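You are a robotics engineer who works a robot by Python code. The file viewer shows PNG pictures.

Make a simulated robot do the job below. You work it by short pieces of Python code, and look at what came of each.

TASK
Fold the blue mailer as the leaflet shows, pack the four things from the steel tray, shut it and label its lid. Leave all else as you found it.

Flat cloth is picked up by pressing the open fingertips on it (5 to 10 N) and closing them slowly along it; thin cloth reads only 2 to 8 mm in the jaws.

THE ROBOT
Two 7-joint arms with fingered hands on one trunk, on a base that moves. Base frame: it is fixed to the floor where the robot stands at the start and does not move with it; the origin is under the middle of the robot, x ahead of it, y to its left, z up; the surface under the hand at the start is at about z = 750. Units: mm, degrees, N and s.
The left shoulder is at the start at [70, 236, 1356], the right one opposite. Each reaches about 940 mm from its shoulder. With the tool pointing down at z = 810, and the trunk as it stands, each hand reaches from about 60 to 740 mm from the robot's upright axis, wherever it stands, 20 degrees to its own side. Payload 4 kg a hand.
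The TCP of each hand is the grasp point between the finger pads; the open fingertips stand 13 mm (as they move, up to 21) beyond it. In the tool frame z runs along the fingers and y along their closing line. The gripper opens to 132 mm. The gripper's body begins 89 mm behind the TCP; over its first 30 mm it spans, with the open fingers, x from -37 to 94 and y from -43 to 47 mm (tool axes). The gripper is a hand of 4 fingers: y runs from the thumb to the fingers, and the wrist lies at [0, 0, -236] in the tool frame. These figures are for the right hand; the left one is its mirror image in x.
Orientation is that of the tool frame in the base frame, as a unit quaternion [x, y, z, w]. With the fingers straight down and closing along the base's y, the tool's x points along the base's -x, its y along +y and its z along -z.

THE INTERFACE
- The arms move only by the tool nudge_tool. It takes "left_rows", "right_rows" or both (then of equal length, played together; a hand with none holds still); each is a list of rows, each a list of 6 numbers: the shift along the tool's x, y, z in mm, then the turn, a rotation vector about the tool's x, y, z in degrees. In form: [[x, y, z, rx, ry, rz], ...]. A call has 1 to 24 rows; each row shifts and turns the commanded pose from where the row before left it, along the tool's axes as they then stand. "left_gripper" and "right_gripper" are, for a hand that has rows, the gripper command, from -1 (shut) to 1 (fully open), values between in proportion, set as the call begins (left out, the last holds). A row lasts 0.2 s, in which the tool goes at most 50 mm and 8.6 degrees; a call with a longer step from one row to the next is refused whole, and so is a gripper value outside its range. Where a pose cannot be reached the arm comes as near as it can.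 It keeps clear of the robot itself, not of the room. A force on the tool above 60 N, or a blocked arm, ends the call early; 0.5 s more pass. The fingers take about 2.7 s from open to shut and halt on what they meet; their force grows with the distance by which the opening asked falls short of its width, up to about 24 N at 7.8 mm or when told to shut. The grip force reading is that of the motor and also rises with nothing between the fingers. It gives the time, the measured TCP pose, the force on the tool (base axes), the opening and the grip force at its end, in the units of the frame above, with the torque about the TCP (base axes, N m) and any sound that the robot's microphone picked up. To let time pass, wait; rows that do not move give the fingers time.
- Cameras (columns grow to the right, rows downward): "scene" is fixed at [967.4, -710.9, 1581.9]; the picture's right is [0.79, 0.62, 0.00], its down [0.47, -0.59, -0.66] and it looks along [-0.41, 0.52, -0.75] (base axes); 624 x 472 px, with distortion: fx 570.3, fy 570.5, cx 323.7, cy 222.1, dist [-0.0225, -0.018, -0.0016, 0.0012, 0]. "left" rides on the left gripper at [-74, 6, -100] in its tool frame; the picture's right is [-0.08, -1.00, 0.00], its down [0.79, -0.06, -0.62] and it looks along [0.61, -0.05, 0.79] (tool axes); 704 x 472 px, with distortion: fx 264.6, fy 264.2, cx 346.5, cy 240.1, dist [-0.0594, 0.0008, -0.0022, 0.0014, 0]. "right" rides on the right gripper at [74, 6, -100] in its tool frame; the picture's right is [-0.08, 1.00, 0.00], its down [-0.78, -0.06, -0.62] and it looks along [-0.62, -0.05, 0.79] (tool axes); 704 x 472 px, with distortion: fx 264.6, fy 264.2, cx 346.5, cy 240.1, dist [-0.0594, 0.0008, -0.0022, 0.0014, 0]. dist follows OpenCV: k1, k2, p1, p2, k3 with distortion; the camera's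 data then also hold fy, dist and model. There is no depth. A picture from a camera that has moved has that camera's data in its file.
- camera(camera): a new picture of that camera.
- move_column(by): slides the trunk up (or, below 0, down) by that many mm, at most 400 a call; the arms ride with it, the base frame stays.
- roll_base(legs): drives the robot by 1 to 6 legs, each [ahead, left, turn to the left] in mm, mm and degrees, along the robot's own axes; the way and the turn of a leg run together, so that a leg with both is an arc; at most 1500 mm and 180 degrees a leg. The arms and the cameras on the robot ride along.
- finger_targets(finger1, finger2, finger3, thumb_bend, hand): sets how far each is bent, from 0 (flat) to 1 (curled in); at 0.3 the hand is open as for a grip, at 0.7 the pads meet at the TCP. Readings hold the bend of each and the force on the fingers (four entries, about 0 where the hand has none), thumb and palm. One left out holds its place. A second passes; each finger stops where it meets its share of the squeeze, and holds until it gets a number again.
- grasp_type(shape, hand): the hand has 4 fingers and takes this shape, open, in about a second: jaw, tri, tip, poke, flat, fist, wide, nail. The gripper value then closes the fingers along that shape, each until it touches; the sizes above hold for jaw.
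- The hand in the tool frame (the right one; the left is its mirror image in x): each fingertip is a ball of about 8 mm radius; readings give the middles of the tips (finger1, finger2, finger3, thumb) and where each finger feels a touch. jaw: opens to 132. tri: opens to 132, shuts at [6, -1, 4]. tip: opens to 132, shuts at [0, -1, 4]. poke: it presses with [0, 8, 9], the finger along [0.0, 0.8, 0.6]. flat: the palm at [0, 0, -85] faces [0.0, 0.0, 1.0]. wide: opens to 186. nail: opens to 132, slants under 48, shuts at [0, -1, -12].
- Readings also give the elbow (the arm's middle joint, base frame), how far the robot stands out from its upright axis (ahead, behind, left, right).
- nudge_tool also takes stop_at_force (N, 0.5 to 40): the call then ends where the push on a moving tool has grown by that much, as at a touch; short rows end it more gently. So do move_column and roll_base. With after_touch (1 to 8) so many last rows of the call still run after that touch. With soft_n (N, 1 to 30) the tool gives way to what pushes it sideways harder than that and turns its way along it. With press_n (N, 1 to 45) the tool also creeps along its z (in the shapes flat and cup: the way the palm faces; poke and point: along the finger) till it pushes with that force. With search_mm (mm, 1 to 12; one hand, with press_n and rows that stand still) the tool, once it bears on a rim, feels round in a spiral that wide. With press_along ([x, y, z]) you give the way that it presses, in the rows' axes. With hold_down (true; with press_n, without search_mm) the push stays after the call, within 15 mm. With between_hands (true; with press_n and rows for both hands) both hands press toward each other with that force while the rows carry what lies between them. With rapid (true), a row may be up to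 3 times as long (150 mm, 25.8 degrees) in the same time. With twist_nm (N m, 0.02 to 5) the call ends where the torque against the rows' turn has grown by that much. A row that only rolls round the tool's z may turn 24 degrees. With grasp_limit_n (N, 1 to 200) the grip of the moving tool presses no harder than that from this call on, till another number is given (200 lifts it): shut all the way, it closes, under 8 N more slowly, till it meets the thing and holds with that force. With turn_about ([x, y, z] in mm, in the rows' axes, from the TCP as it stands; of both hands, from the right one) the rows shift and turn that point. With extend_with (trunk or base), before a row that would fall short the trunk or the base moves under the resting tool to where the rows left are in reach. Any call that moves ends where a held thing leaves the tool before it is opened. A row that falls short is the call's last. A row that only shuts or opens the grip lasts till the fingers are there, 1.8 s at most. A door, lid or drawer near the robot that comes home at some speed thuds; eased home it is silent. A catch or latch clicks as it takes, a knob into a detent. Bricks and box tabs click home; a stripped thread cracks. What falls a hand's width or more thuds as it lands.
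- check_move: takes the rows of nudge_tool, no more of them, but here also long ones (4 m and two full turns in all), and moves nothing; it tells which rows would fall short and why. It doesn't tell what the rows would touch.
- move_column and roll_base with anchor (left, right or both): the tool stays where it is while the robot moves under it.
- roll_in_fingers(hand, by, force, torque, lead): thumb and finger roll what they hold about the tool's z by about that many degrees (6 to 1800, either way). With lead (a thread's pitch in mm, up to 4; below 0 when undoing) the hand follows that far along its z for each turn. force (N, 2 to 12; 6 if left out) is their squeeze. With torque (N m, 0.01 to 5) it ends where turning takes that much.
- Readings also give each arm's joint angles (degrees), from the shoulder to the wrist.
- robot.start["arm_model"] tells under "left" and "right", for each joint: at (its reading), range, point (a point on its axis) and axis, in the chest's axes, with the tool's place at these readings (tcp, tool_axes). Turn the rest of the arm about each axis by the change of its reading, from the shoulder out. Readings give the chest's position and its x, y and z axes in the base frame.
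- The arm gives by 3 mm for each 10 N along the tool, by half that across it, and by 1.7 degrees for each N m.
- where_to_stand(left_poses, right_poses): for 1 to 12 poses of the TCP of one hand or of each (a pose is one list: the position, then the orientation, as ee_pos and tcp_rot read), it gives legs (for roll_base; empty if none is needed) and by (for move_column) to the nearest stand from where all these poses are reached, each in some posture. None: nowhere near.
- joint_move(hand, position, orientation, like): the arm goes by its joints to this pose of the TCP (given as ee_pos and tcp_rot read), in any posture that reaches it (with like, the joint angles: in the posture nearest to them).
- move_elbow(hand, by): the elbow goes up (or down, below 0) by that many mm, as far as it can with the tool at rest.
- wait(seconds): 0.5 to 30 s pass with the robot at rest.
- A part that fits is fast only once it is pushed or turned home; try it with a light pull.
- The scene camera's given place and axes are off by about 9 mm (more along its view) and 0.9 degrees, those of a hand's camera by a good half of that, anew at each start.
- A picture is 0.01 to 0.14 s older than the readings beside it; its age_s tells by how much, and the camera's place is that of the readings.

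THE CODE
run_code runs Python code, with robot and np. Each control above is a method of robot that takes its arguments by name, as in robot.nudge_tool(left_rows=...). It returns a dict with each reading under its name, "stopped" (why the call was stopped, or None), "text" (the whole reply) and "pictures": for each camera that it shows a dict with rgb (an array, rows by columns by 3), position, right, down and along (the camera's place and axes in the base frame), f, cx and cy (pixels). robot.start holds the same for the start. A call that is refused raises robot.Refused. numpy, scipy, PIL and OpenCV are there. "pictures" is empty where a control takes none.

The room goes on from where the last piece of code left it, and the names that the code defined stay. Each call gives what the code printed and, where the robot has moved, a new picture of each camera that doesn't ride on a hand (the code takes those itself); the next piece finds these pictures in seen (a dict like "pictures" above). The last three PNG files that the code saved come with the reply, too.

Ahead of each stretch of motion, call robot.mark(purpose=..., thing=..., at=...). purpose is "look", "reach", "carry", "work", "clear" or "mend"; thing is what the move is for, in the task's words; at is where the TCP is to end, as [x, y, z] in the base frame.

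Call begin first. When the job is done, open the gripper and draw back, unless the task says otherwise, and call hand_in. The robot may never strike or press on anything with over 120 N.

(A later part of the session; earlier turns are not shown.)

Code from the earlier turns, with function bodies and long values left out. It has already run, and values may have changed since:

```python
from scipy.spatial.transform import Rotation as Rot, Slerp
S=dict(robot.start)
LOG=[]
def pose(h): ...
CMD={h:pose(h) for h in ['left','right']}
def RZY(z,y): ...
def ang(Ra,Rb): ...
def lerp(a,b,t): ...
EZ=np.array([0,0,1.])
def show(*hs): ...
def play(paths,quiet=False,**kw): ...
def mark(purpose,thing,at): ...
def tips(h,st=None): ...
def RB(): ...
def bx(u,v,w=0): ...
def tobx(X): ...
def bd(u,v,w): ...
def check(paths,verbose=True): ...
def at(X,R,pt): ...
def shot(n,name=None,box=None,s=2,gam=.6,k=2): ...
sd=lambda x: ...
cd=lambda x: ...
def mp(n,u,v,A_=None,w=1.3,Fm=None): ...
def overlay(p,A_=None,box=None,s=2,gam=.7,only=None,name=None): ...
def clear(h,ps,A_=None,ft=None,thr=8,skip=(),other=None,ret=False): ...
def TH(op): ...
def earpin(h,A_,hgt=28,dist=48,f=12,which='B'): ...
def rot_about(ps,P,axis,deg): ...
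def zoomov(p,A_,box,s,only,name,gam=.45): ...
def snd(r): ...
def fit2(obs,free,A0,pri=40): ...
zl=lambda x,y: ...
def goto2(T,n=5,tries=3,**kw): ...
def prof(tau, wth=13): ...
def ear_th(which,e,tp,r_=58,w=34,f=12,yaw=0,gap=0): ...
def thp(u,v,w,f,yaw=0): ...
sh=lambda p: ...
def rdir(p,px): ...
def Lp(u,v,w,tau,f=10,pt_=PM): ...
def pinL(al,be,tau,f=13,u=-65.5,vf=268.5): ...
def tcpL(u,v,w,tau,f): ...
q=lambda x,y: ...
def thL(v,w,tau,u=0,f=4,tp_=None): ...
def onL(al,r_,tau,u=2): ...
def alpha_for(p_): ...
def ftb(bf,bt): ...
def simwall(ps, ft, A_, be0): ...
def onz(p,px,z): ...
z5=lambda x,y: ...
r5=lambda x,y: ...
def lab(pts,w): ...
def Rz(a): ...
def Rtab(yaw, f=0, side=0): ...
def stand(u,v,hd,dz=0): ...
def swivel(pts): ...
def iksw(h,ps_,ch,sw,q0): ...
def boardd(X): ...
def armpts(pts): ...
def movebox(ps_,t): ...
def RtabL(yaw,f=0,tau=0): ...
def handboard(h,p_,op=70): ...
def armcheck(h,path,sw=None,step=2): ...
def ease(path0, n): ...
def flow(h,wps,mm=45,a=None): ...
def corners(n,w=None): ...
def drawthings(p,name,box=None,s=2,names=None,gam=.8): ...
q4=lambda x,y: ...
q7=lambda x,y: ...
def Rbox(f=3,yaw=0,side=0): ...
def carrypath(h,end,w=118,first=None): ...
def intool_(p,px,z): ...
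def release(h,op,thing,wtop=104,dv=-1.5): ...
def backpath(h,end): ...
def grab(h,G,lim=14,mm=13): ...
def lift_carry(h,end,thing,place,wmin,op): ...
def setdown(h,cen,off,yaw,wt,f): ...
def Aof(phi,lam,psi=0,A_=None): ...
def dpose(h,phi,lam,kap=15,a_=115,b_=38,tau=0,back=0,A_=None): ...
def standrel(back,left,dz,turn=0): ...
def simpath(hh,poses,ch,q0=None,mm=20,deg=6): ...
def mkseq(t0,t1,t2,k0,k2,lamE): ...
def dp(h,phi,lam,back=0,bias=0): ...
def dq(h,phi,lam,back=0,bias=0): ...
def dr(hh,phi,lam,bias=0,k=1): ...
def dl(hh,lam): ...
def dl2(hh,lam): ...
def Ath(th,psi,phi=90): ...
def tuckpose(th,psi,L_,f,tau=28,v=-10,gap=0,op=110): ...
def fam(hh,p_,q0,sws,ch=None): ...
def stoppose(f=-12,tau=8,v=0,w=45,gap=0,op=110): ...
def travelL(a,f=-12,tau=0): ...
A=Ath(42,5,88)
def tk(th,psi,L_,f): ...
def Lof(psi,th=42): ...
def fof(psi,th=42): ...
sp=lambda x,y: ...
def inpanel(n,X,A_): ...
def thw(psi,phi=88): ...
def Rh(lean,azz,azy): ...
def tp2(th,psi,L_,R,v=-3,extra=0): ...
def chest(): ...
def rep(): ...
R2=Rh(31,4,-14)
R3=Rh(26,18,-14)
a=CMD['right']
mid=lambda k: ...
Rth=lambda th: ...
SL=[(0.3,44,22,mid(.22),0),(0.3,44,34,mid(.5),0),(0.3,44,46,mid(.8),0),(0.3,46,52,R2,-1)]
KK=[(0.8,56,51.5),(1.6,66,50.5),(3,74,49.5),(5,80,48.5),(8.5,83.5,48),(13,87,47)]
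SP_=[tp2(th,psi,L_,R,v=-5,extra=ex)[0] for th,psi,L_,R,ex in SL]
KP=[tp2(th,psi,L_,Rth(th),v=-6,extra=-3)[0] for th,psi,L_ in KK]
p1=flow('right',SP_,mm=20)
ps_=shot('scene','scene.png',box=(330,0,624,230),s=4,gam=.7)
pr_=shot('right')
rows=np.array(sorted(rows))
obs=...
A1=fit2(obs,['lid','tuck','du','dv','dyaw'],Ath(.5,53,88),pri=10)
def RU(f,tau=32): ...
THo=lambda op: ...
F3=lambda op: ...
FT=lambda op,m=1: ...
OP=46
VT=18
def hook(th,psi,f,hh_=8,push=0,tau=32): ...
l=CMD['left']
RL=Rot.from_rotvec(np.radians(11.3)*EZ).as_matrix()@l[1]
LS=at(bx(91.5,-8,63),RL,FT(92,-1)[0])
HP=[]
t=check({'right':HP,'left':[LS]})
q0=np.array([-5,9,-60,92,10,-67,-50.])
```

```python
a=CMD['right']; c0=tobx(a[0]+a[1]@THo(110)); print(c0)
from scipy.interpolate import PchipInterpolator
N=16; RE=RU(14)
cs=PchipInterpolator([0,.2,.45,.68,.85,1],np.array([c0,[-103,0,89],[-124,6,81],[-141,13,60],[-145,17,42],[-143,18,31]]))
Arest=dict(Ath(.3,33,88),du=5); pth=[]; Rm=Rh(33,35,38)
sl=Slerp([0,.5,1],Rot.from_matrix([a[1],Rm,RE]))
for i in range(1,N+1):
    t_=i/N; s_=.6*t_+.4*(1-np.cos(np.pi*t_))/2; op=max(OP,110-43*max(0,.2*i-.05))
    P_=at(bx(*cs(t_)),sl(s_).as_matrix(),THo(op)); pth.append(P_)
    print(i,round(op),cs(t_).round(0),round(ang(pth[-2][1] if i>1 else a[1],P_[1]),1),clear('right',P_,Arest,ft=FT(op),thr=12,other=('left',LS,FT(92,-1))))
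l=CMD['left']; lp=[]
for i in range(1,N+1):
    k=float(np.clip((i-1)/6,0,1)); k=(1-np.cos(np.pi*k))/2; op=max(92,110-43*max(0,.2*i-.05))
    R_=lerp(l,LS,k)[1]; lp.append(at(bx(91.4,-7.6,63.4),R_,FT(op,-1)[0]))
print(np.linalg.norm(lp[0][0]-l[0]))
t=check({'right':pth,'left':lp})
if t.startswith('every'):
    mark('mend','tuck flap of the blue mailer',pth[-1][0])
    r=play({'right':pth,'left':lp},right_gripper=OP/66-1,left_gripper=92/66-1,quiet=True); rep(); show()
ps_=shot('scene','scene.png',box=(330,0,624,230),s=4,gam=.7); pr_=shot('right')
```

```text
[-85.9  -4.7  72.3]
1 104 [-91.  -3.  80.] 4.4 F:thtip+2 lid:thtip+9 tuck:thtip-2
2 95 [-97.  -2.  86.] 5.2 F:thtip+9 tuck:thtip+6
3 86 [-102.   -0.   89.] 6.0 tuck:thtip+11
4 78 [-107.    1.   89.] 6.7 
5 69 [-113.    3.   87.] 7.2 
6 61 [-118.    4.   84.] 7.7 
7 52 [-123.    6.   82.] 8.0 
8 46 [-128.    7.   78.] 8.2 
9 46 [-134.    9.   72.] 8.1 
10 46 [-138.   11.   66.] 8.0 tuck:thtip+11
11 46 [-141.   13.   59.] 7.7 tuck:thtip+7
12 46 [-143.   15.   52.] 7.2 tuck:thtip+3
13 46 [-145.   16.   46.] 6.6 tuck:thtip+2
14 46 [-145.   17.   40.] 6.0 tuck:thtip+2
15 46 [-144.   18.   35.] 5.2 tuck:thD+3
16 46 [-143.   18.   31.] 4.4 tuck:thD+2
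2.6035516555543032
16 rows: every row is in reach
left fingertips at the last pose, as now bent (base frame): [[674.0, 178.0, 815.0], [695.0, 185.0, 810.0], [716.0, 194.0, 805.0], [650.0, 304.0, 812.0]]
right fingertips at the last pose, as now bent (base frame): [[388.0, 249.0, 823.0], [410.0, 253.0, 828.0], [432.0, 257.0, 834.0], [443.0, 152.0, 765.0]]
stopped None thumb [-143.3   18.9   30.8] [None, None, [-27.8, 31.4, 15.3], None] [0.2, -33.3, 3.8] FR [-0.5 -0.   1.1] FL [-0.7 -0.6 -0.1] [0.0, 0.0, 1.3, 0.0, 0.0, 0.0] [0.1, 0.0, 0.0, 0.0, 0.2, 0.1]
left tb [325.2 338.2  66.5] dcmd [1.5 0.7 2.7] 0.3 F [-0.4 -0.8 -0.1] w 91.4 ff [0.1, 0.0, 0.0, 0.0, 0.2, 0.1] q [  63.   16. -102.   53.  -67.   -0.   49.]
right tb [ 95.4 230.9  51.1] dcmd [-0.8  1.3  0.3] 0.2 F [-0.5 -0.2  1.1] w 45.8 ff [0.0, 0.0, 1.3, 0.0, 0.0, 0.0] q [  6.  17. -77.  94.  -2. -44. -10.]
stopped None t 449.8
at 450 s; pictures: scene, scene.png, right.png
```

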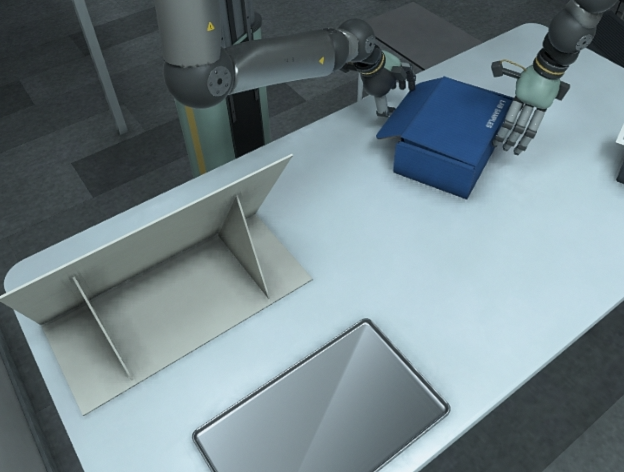

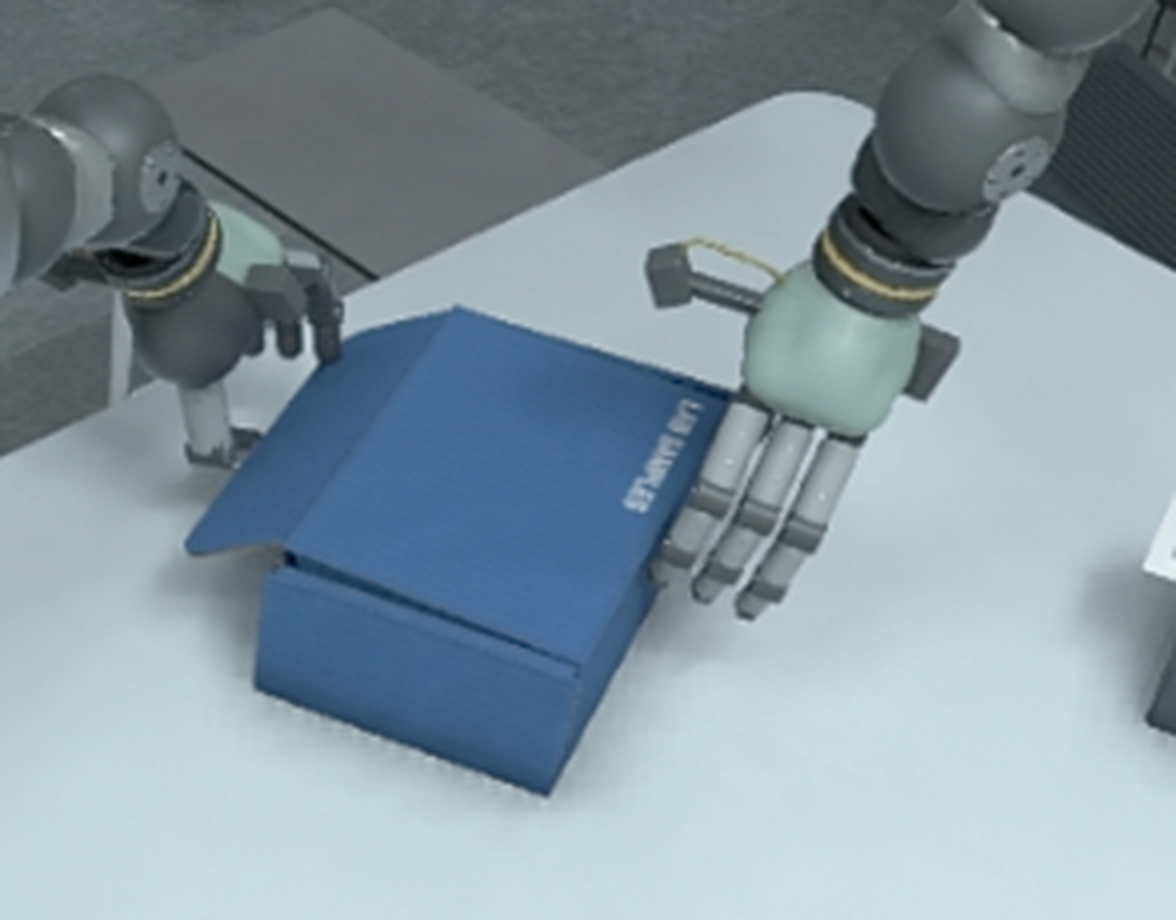

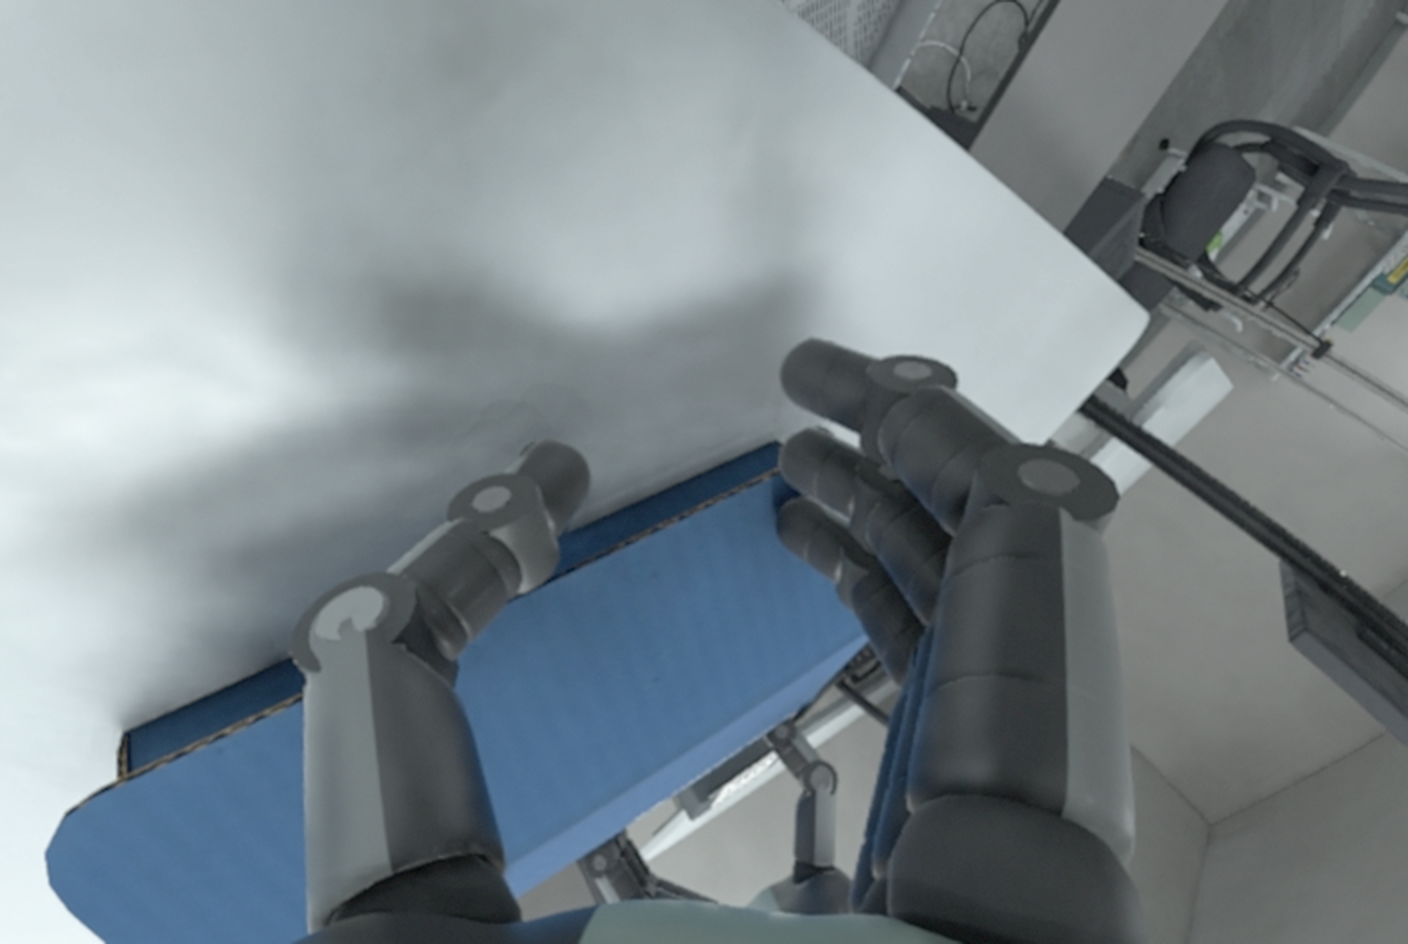

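```python
obs=[(ps_,'lid',313,-115,0,sp(285,545)),(ps_,'lid',158,-115,0,sp(579,667)),(ps_,'base',-80,-129.4,0,sp(254,689)),(ps_,'base',80,-129.4,0,sp(549,797)),(ps_,'tuck',378,-104,1.3,sp(187,550)),(ps_,'lid',313,115,0,sp(459,306)),
     (pr_,'F',-79,-123.2,0,q(128,733),.5),(pr_,'F',-79,123.2,0,q(778,442),.5),(pr_,'tuck',378,-104,0,q(46,852),.3),(pr_,'tuck',385.5,-88,0,q(72,812),.3)]
A1=fit2(obs,['lid','tuck','du','dv','dyaw'],dict(Ath(3.5,37,88),du=4),pri=10)
T_=tips('right'); print('f3 in tuck',inpanel('tuck',T_[2],A1)-[313,0,0],'thumb',inpanel('tuck',T_[3],A1)-[313,0,0],'left',inpanel('B',tips('left')[0],A1),inpanel('B',tips('left')[3],A1))
print('edge',tobx(mp('tuck',385.5,0,A1)),clear('right',pose('right'),A1,thr=12))
overlay(ps_,A1,box=(350,0,604,210),s=5,name='o1.png'); overlay(pr_,A1,name='o2.png',only=['lid','tuck','F'])
```

```text
{'lid': np.float64(88.0), 'tuck': np.float64(30.8), 'du': np.float64(3.3), 'dv': np.float64(2.4), 'dyaw': np.float64(0.5)}
[[-0.8, 1.0], [1.1, -1.4], [-1.7, 0.9], [-1.3, 1.0], [-1.2, 0.1], [-1.5, 0.1], [0.7, 0.7], [-0.6, 0.2], [-0.5, 1.8], [2.8, -1.0]]
f3 in tuck [58.4 73.4 -8.8] thumb [88.9 17.7 16.7] left [142.5 -11.5  -9. ] [140.6 101.4 -10.8]
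edge [-136.2    1.3   52.2] tuck:thM+0
at 450 s; pictures: o1.png, o2.png
```

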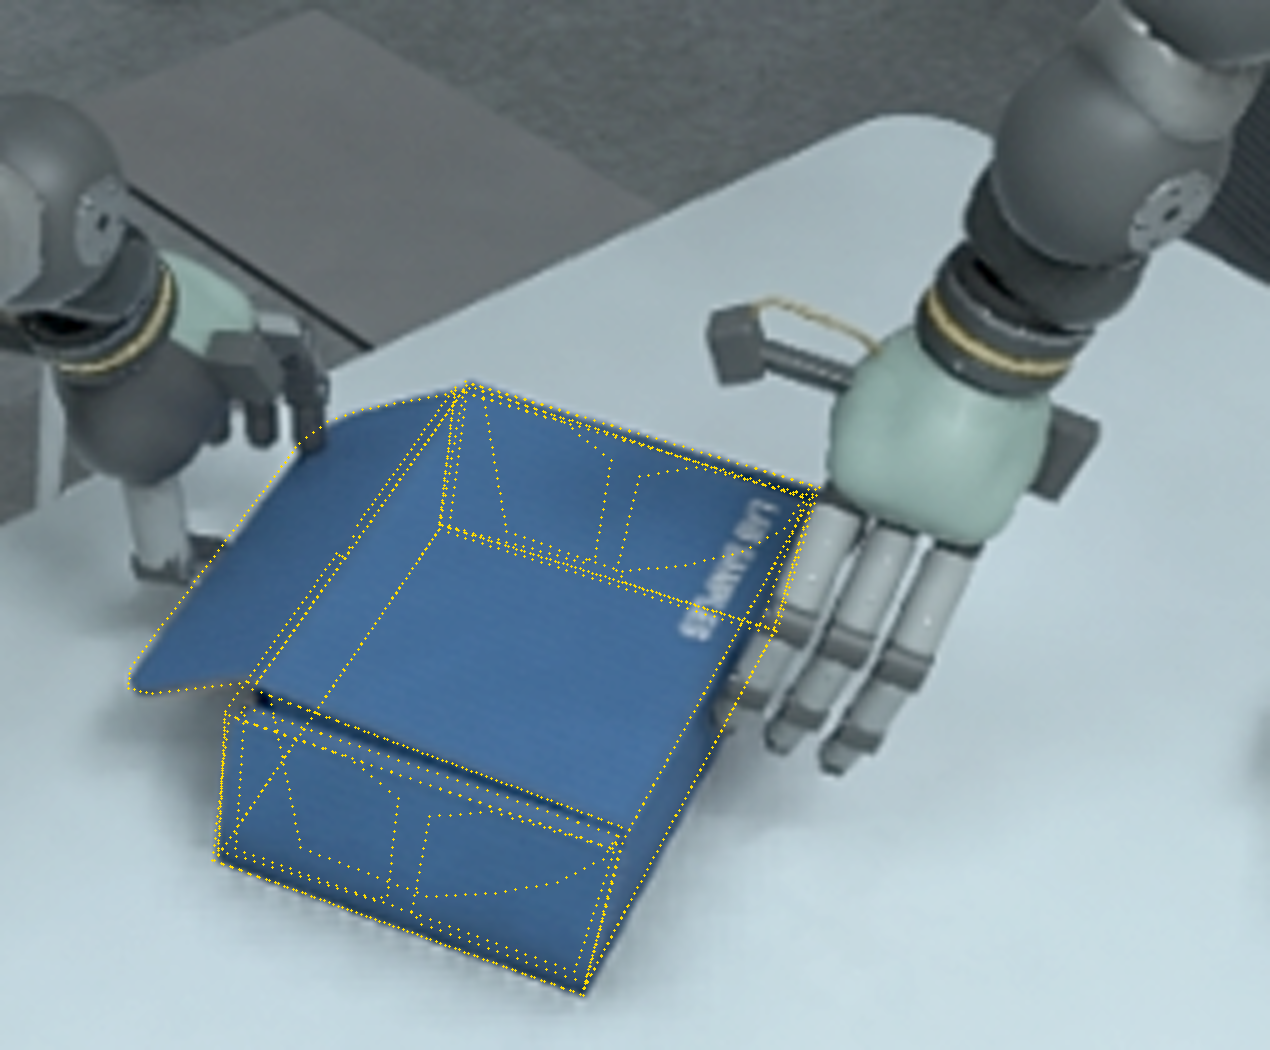

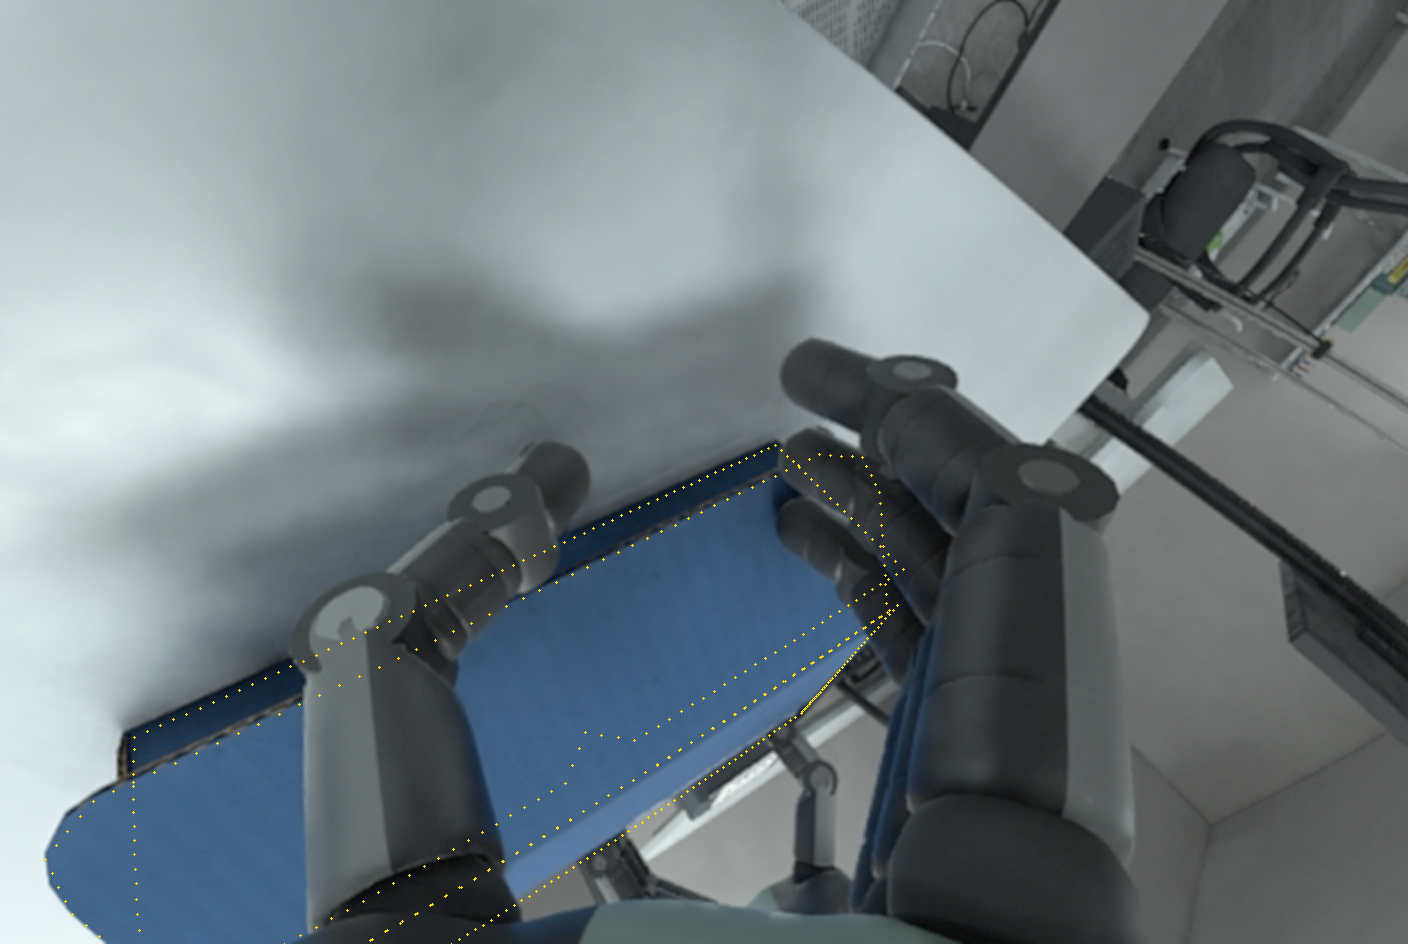

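```python
def groove(th,psi,f,du,push=0,Lmin=45,gap=8.5,vf=72):
    A['du']=du; Aa=Ath(th,psi,88); R=RU(f); a_=90-(psi-th)+f
    l_=(13+gap/cd(a_))/np.tan(np.radians(a_)); L_=max(Lmin,72.5-(l_*cd(a_)+13*sd(a_)))
    P_=at(mp('tuck',313+L_,vf,Aa,w=-gap)+bd(push,0,0),R,F3(OP)); return P_,Aa,L_
A.update(dv=2.4,dyaw=0.4,dw=1.3,F=87,B=90.0)
P_,Aa,L_=groove(2,30.8,14,3.3); print('start diff',tobx(P_[0])-tobx(CMD['right'][0]),L_)
KG=[(8,41,14,5,1),(15,54,15,6.5,2),(22,67,16,7.5,2.5),(28,79,15,7.5,2.5),(31.5,88,11,7.5,2.5),(32,94,7,7.5,2.5),(31,101,2,7.5,2.5),(28.5,106,0,7.5,2.5),(24,104,0,7.5,2.5),(20,100,0,7.5,2.5)]
GP=[]
for th,psi,f,du,pu in KG:
    P_,Aa,L_=groove(th,psi,f,du,pu); GP.append(P_)
    print(th,psi,f,'L',round(L_,1),'f3',tobx(P_[0]+P_[1]@F3(OP)).round(0),'thumb',tobx(P_[0]+P_[1]@THo(OP)).round(0),'edge',tobx(mp('tuck',385.5,0,Aa,w=0))[[0,2]].round(0),clear('right',P_,Aa,ft=FT(OP),thr=12,other=('left',pose('left'))))
t=check({'right':GP})
if t.startswith('every'):
    mark('work','tuck flap of the blue mailer',GP[5][0])
    r=play({'right':flow('right',GP[:6],mm=9)},quiet=True); rep()
ps_=shot('scene','scene.png',box=(330,0,624,230),s=4,gam=.7); pr_=shot('right')
```

```text
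start diff [0.8 1.3 0.6] 56.80810722902257
8 41 14 L 55.8 f3 [-121.   74.   81.] thumb [-136.   19.   44.] edge [-131.   65.] tuck:thM-2
15 54 15 L 54.5 f3 [-111.   74.   95.] thumb [-125.   19.   58.] edge [-121.   77.] tuck:thM-3
22 67 16 L 52.9 f3 [-100.   74.  109.] thumb [-113.   19.   72.] edge [-109.   89.] tuck:thM-3
28 79 15 L 50.3 f3 [-88.  74. 122.] thumb [-102.   19.   85.] edge [-97.  99.] tuck:thD-3
31.5 88 11 L 45.3 f3 [-77.  74. 130.] thumb [-93.  20.  94.] edge [-87. 103.] tuck:thD-3
32 94 7 L 45 f3 [-73.  74. 129.] thumb [-92.  20.  94.] edge [-80. 100.] F:thtip+11 tuck:f3tip-1
31 101 2 L 45 f3 [-69.  74. 123.] thumb [-91.  20.  90.] edge [-72.  94.] F:thtip+7 tuck:f3tip-1
28.5 106 0 L 45 f3 [-67.  74. 114.] thumb [-90.  20.  82.] edge [-67.  85.] F:thtip+3 lid:f3M+6 tuck:f3tip-1
24 104 0 L 45 f3 [-71.  74. 102.] thumb [-94.  20.  70.] edge [-69.  74.] F:thD+7 lid:f3M+4 tuck:f3tip-1
20 100 0 L 45 f3 [-75.  74.  92.] thumb [-98.  20.  60.] edge [-73.  63.] F:f3tip+4 lid:f3M+4 tuck:f3tip-1
10 rows: every row is in reach
right fingertips at the last pose, as now bent (base frame): [[448.0, 233.0, 842.0], [471.0, 237.0, 842.0], [494.0, 241.0, 842.0], [480.0, 183.0, 809.0]]
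stopped None thumb [-94.9  22.2  92.4] [None, None, [-28.3, 31.2, 15.2], None] [0.2, -33.3, 3.8] FR [-4.2  0.2  1.5] FL [ 5.5  1.2 -0.9] [0.0, 0.1, 4.7, 0.1, 0.0, 0.0] [1.9, 0.0, 0.1, 0.0, 4.0, 0.1]
at 453 s; pictures: scene, scene.png, right.png
```

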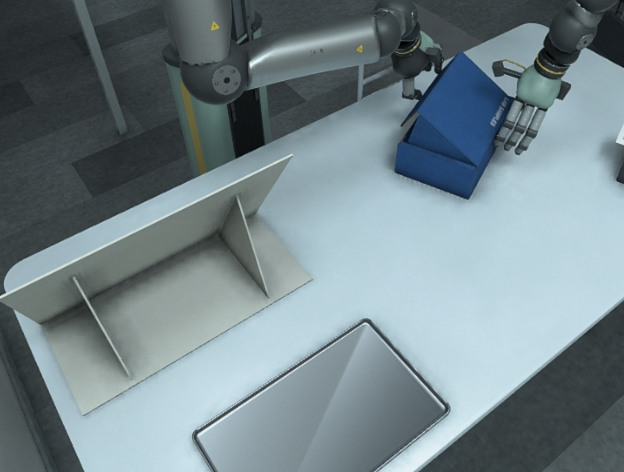

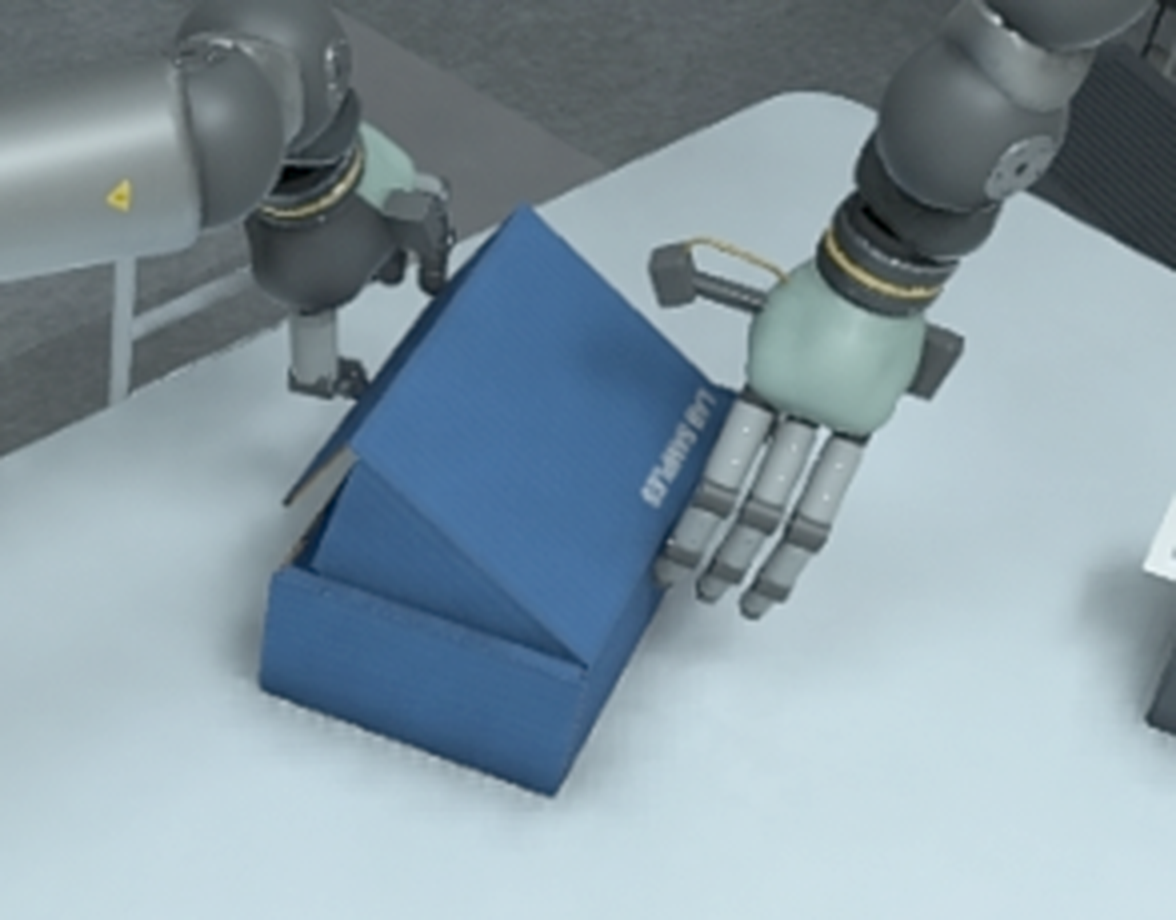

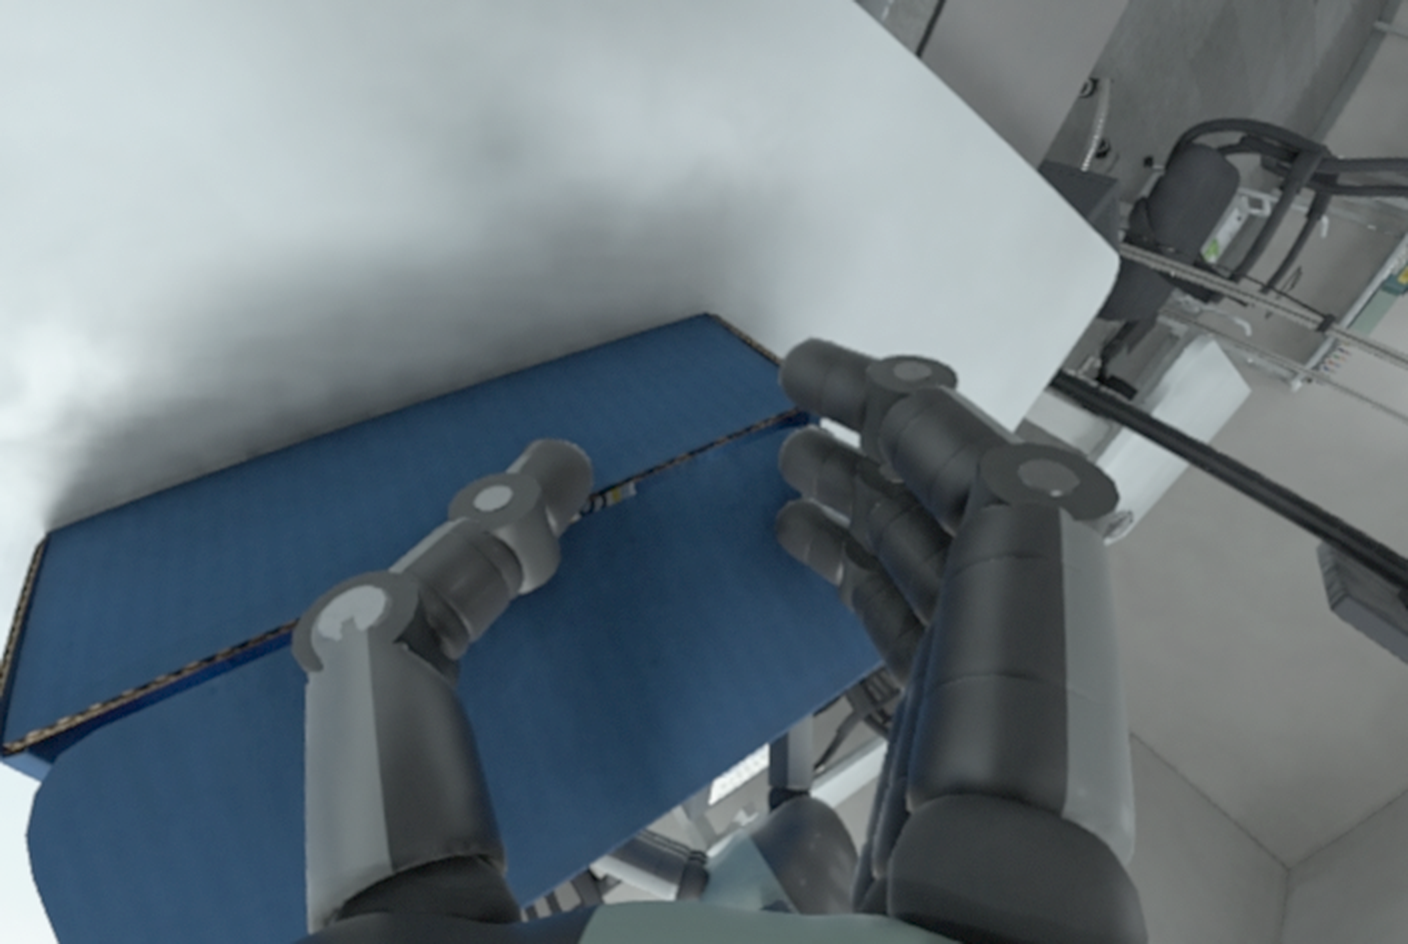

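```python
obs=[(ps_,'lid',313,-115,0,sp(353,444)),(ps_,'lid',158,-115,0,sp(586,664)),(ps_,'base',-80,-129.4,0,sp(261,688)),(ps_,'base',80,-129.4,0,sp(554,797)),(ps_,'tuck',378,-104,1.3,sp(286,503)),(ps_,'lid',313,115,0,sp(526,204)),
     (pr_,'F',-79,-123.2,0,q(48,534),.5),(pr_,'F',-79,123.2,0,q(708,312),.5),(pr_,'F',-155.6,-123.2,1.3,q(6,750),.5),(pr_,'tuck',378,-104,0,q(38,792),.3),(pr_,'tuck',385.5,-88,0,q(72,749),.3),(pr_,'tuck',363,-110,0,q(27,845),.3)]
A1=fit2(obs,['lid','tuck','du','dv','dyaw','F'],dict(Ath(31,88,88),du=7),pri=10)
T_=tips('right'); print('theta',90-A1['lid'],'f3 in tuck',inpanel('tuck',T_[2],A1)-[313,0,0],'thumb',inpanel('tuck',T_[3],A1)-[313,0,0],'left',inpanel('B',tips('left')[0],A1),inpanel('B',tips('left')[3],A1))
print('edge',tobx(mp('tuck',385.5,0,A1,w=0)),'wall inner top',tobx(mp('F',-155.6,20,A1,w=2.7)),clear('right',pose('right'),A1,thr=12),'f3',tobx(T_[2]))
overlay(ps_,A1,box=(350,0,604,210),s=5,name='o1.png'); overlay(pr_,A1,name='o2.png',only=['lid','tuck','F'])
```

```text
{'lid': np.float64(60.0), 'tuck': np.float64(89.4), 'du': np.float64(8.1), 'dv': np.float64(3.6), 'dyaw': np.float64(0.2), 'F': np.float64(91.1)}
[[-1.1, 0.2], [2.0, 0.0], [-1.3, 1.4], [-0.4, 1.5], [-1.5, 0.6], [-0.8, -0.4], [0.8, -0.6], [-0.4, 0.2], [0.1, -0.2], [-1.6, 0.1], [2.9, -3.7], [-0.1, 4.7]]
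theta 30.006775826689157 f3 in tuck [41.4 74.5 -8. ] thumb [81.8 19.  -5.8] left [142.  -12.9  -7.1] [140.6  98.7  -9.4]
edge [-85.1   3.2  97.4] wall inner top [-68.1  23.3  79.2] tuck:thD-0 f3 [-76.5  77.7 128.2]
at 453 s; pictures: o1.png, o2.png
```

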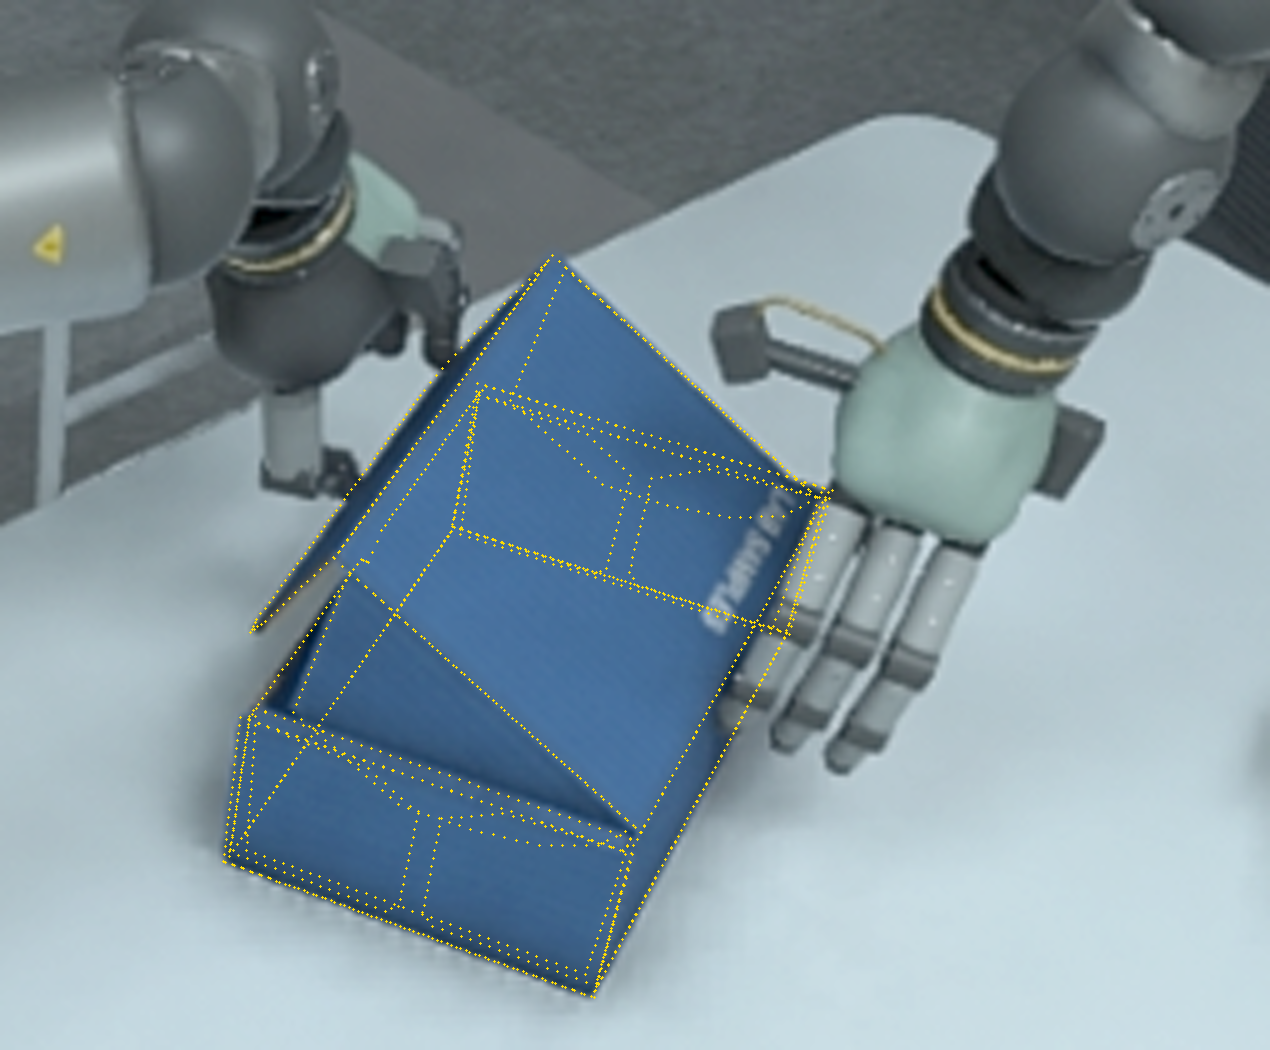

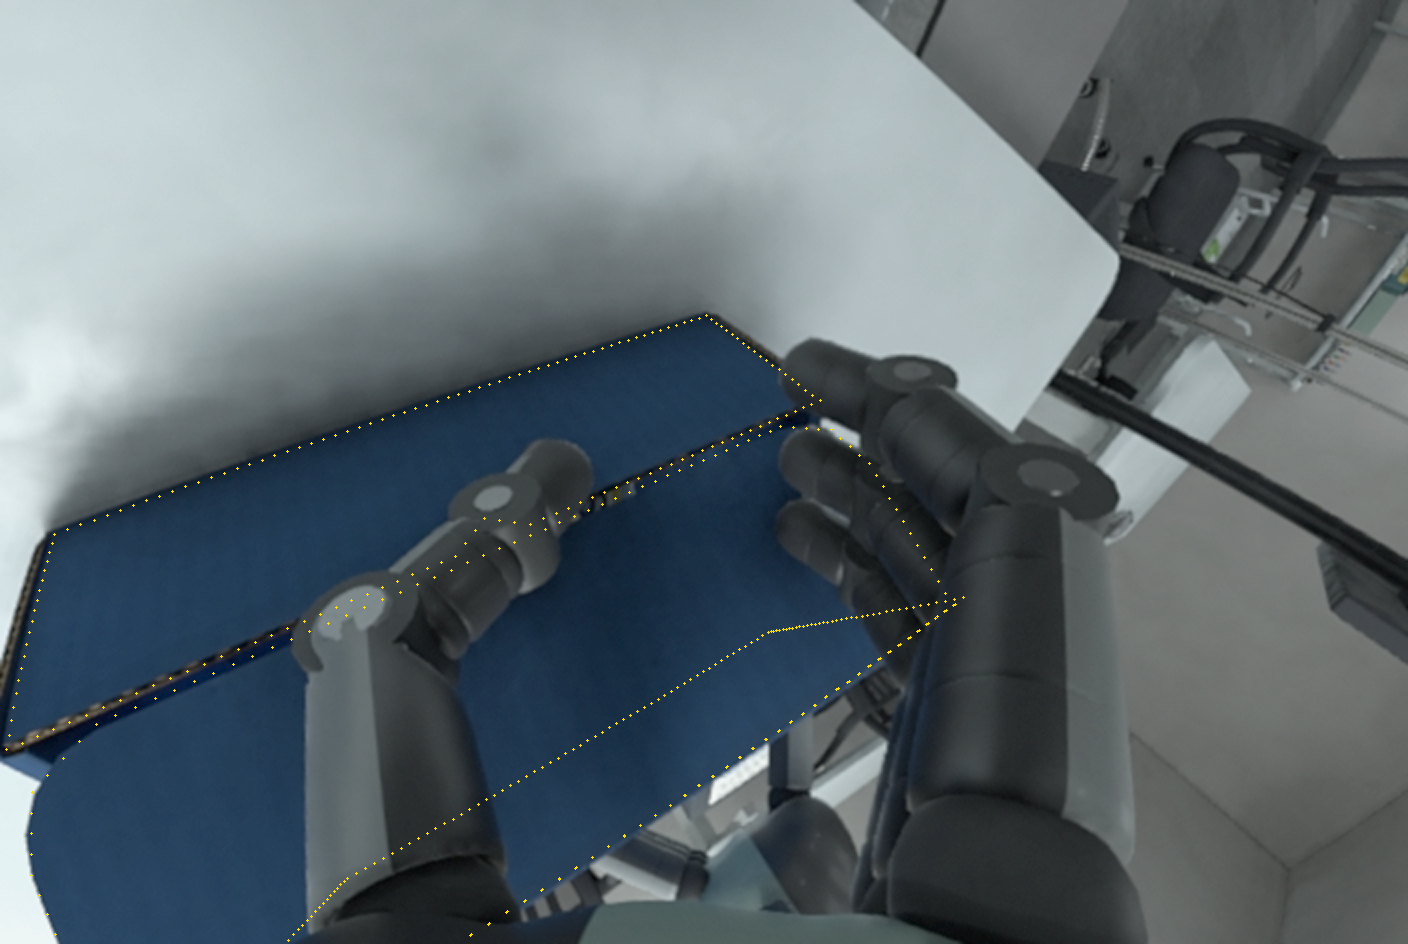

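```python
A.update(du=8.3,dv=3.6,dyaw=0.2,dw=1.3,F=91,B=90.0)
def face(th,psi,L_,f,push=3.8,gap=8):
    Aa=Ath(th,psi,88); return at(mp('tuck',313+L_,70.5,Aa,w=-gap)+bd(push,0,.7),RU(f),F3(OP)),Aa
P_,Aa=face(30,89.4,41.4,7); print('diff',tobx(P_[0])-tobx(CMD['right'][0]))
GP=[]
for th,psi,L_,f in [(30,97,40.3,6),(29.7,103,39.4,5),(28.5,107.5,38.6,4)]:
    P_,Aa=face(th,psi,L_,f); GP.append(P_); print(tobx(mp('tuck',385.5,0,Aa,w=0))[[0,2]].round(1),clear('right',P_,Aa,ft=FT(OP),thr=12))
mark('work','tuck flap of the blue mailer',GP[-1][0])
r=play({'right':flow('right',GP,mm=5)},quiet=True); rep()
ps_=shot('scene','scene.png',box=(360,60,480,180),s=9,gam=.55,k=4); pr_=shot('right')
overlay(pr_,Aa,name='o2.png',only=['lid','tuck','F'],gam=.5)
```

```text
diff [ 0.3 -0.   0.3]
[-76.5  92.9] F:thtip+11 tuck:f3tip-3
[-69.5  89.4] F:thtip+7 lid:f3M+9 tuck:f3tip-3
[-64.1  84.7] F:thtip+4 lid:f3M+4 tuck:f3tip-3
stopped None thumb [-85.8  22.   86.9] [None, None, [-28.2, 29.3, 12.1], None] [0.2, -33.3, 3.8] FR [-5.1 -1.2  2.5] FL [6.3 0.1 0. ] [0.0, 0.1, 4.6, 0.1, 0.0, 0.0] [1.9, 0.0, 0.0, 0.0, 4.1, 0.0]
at 455 s; pictures: scene, scene.png, right.png, o2.png
```

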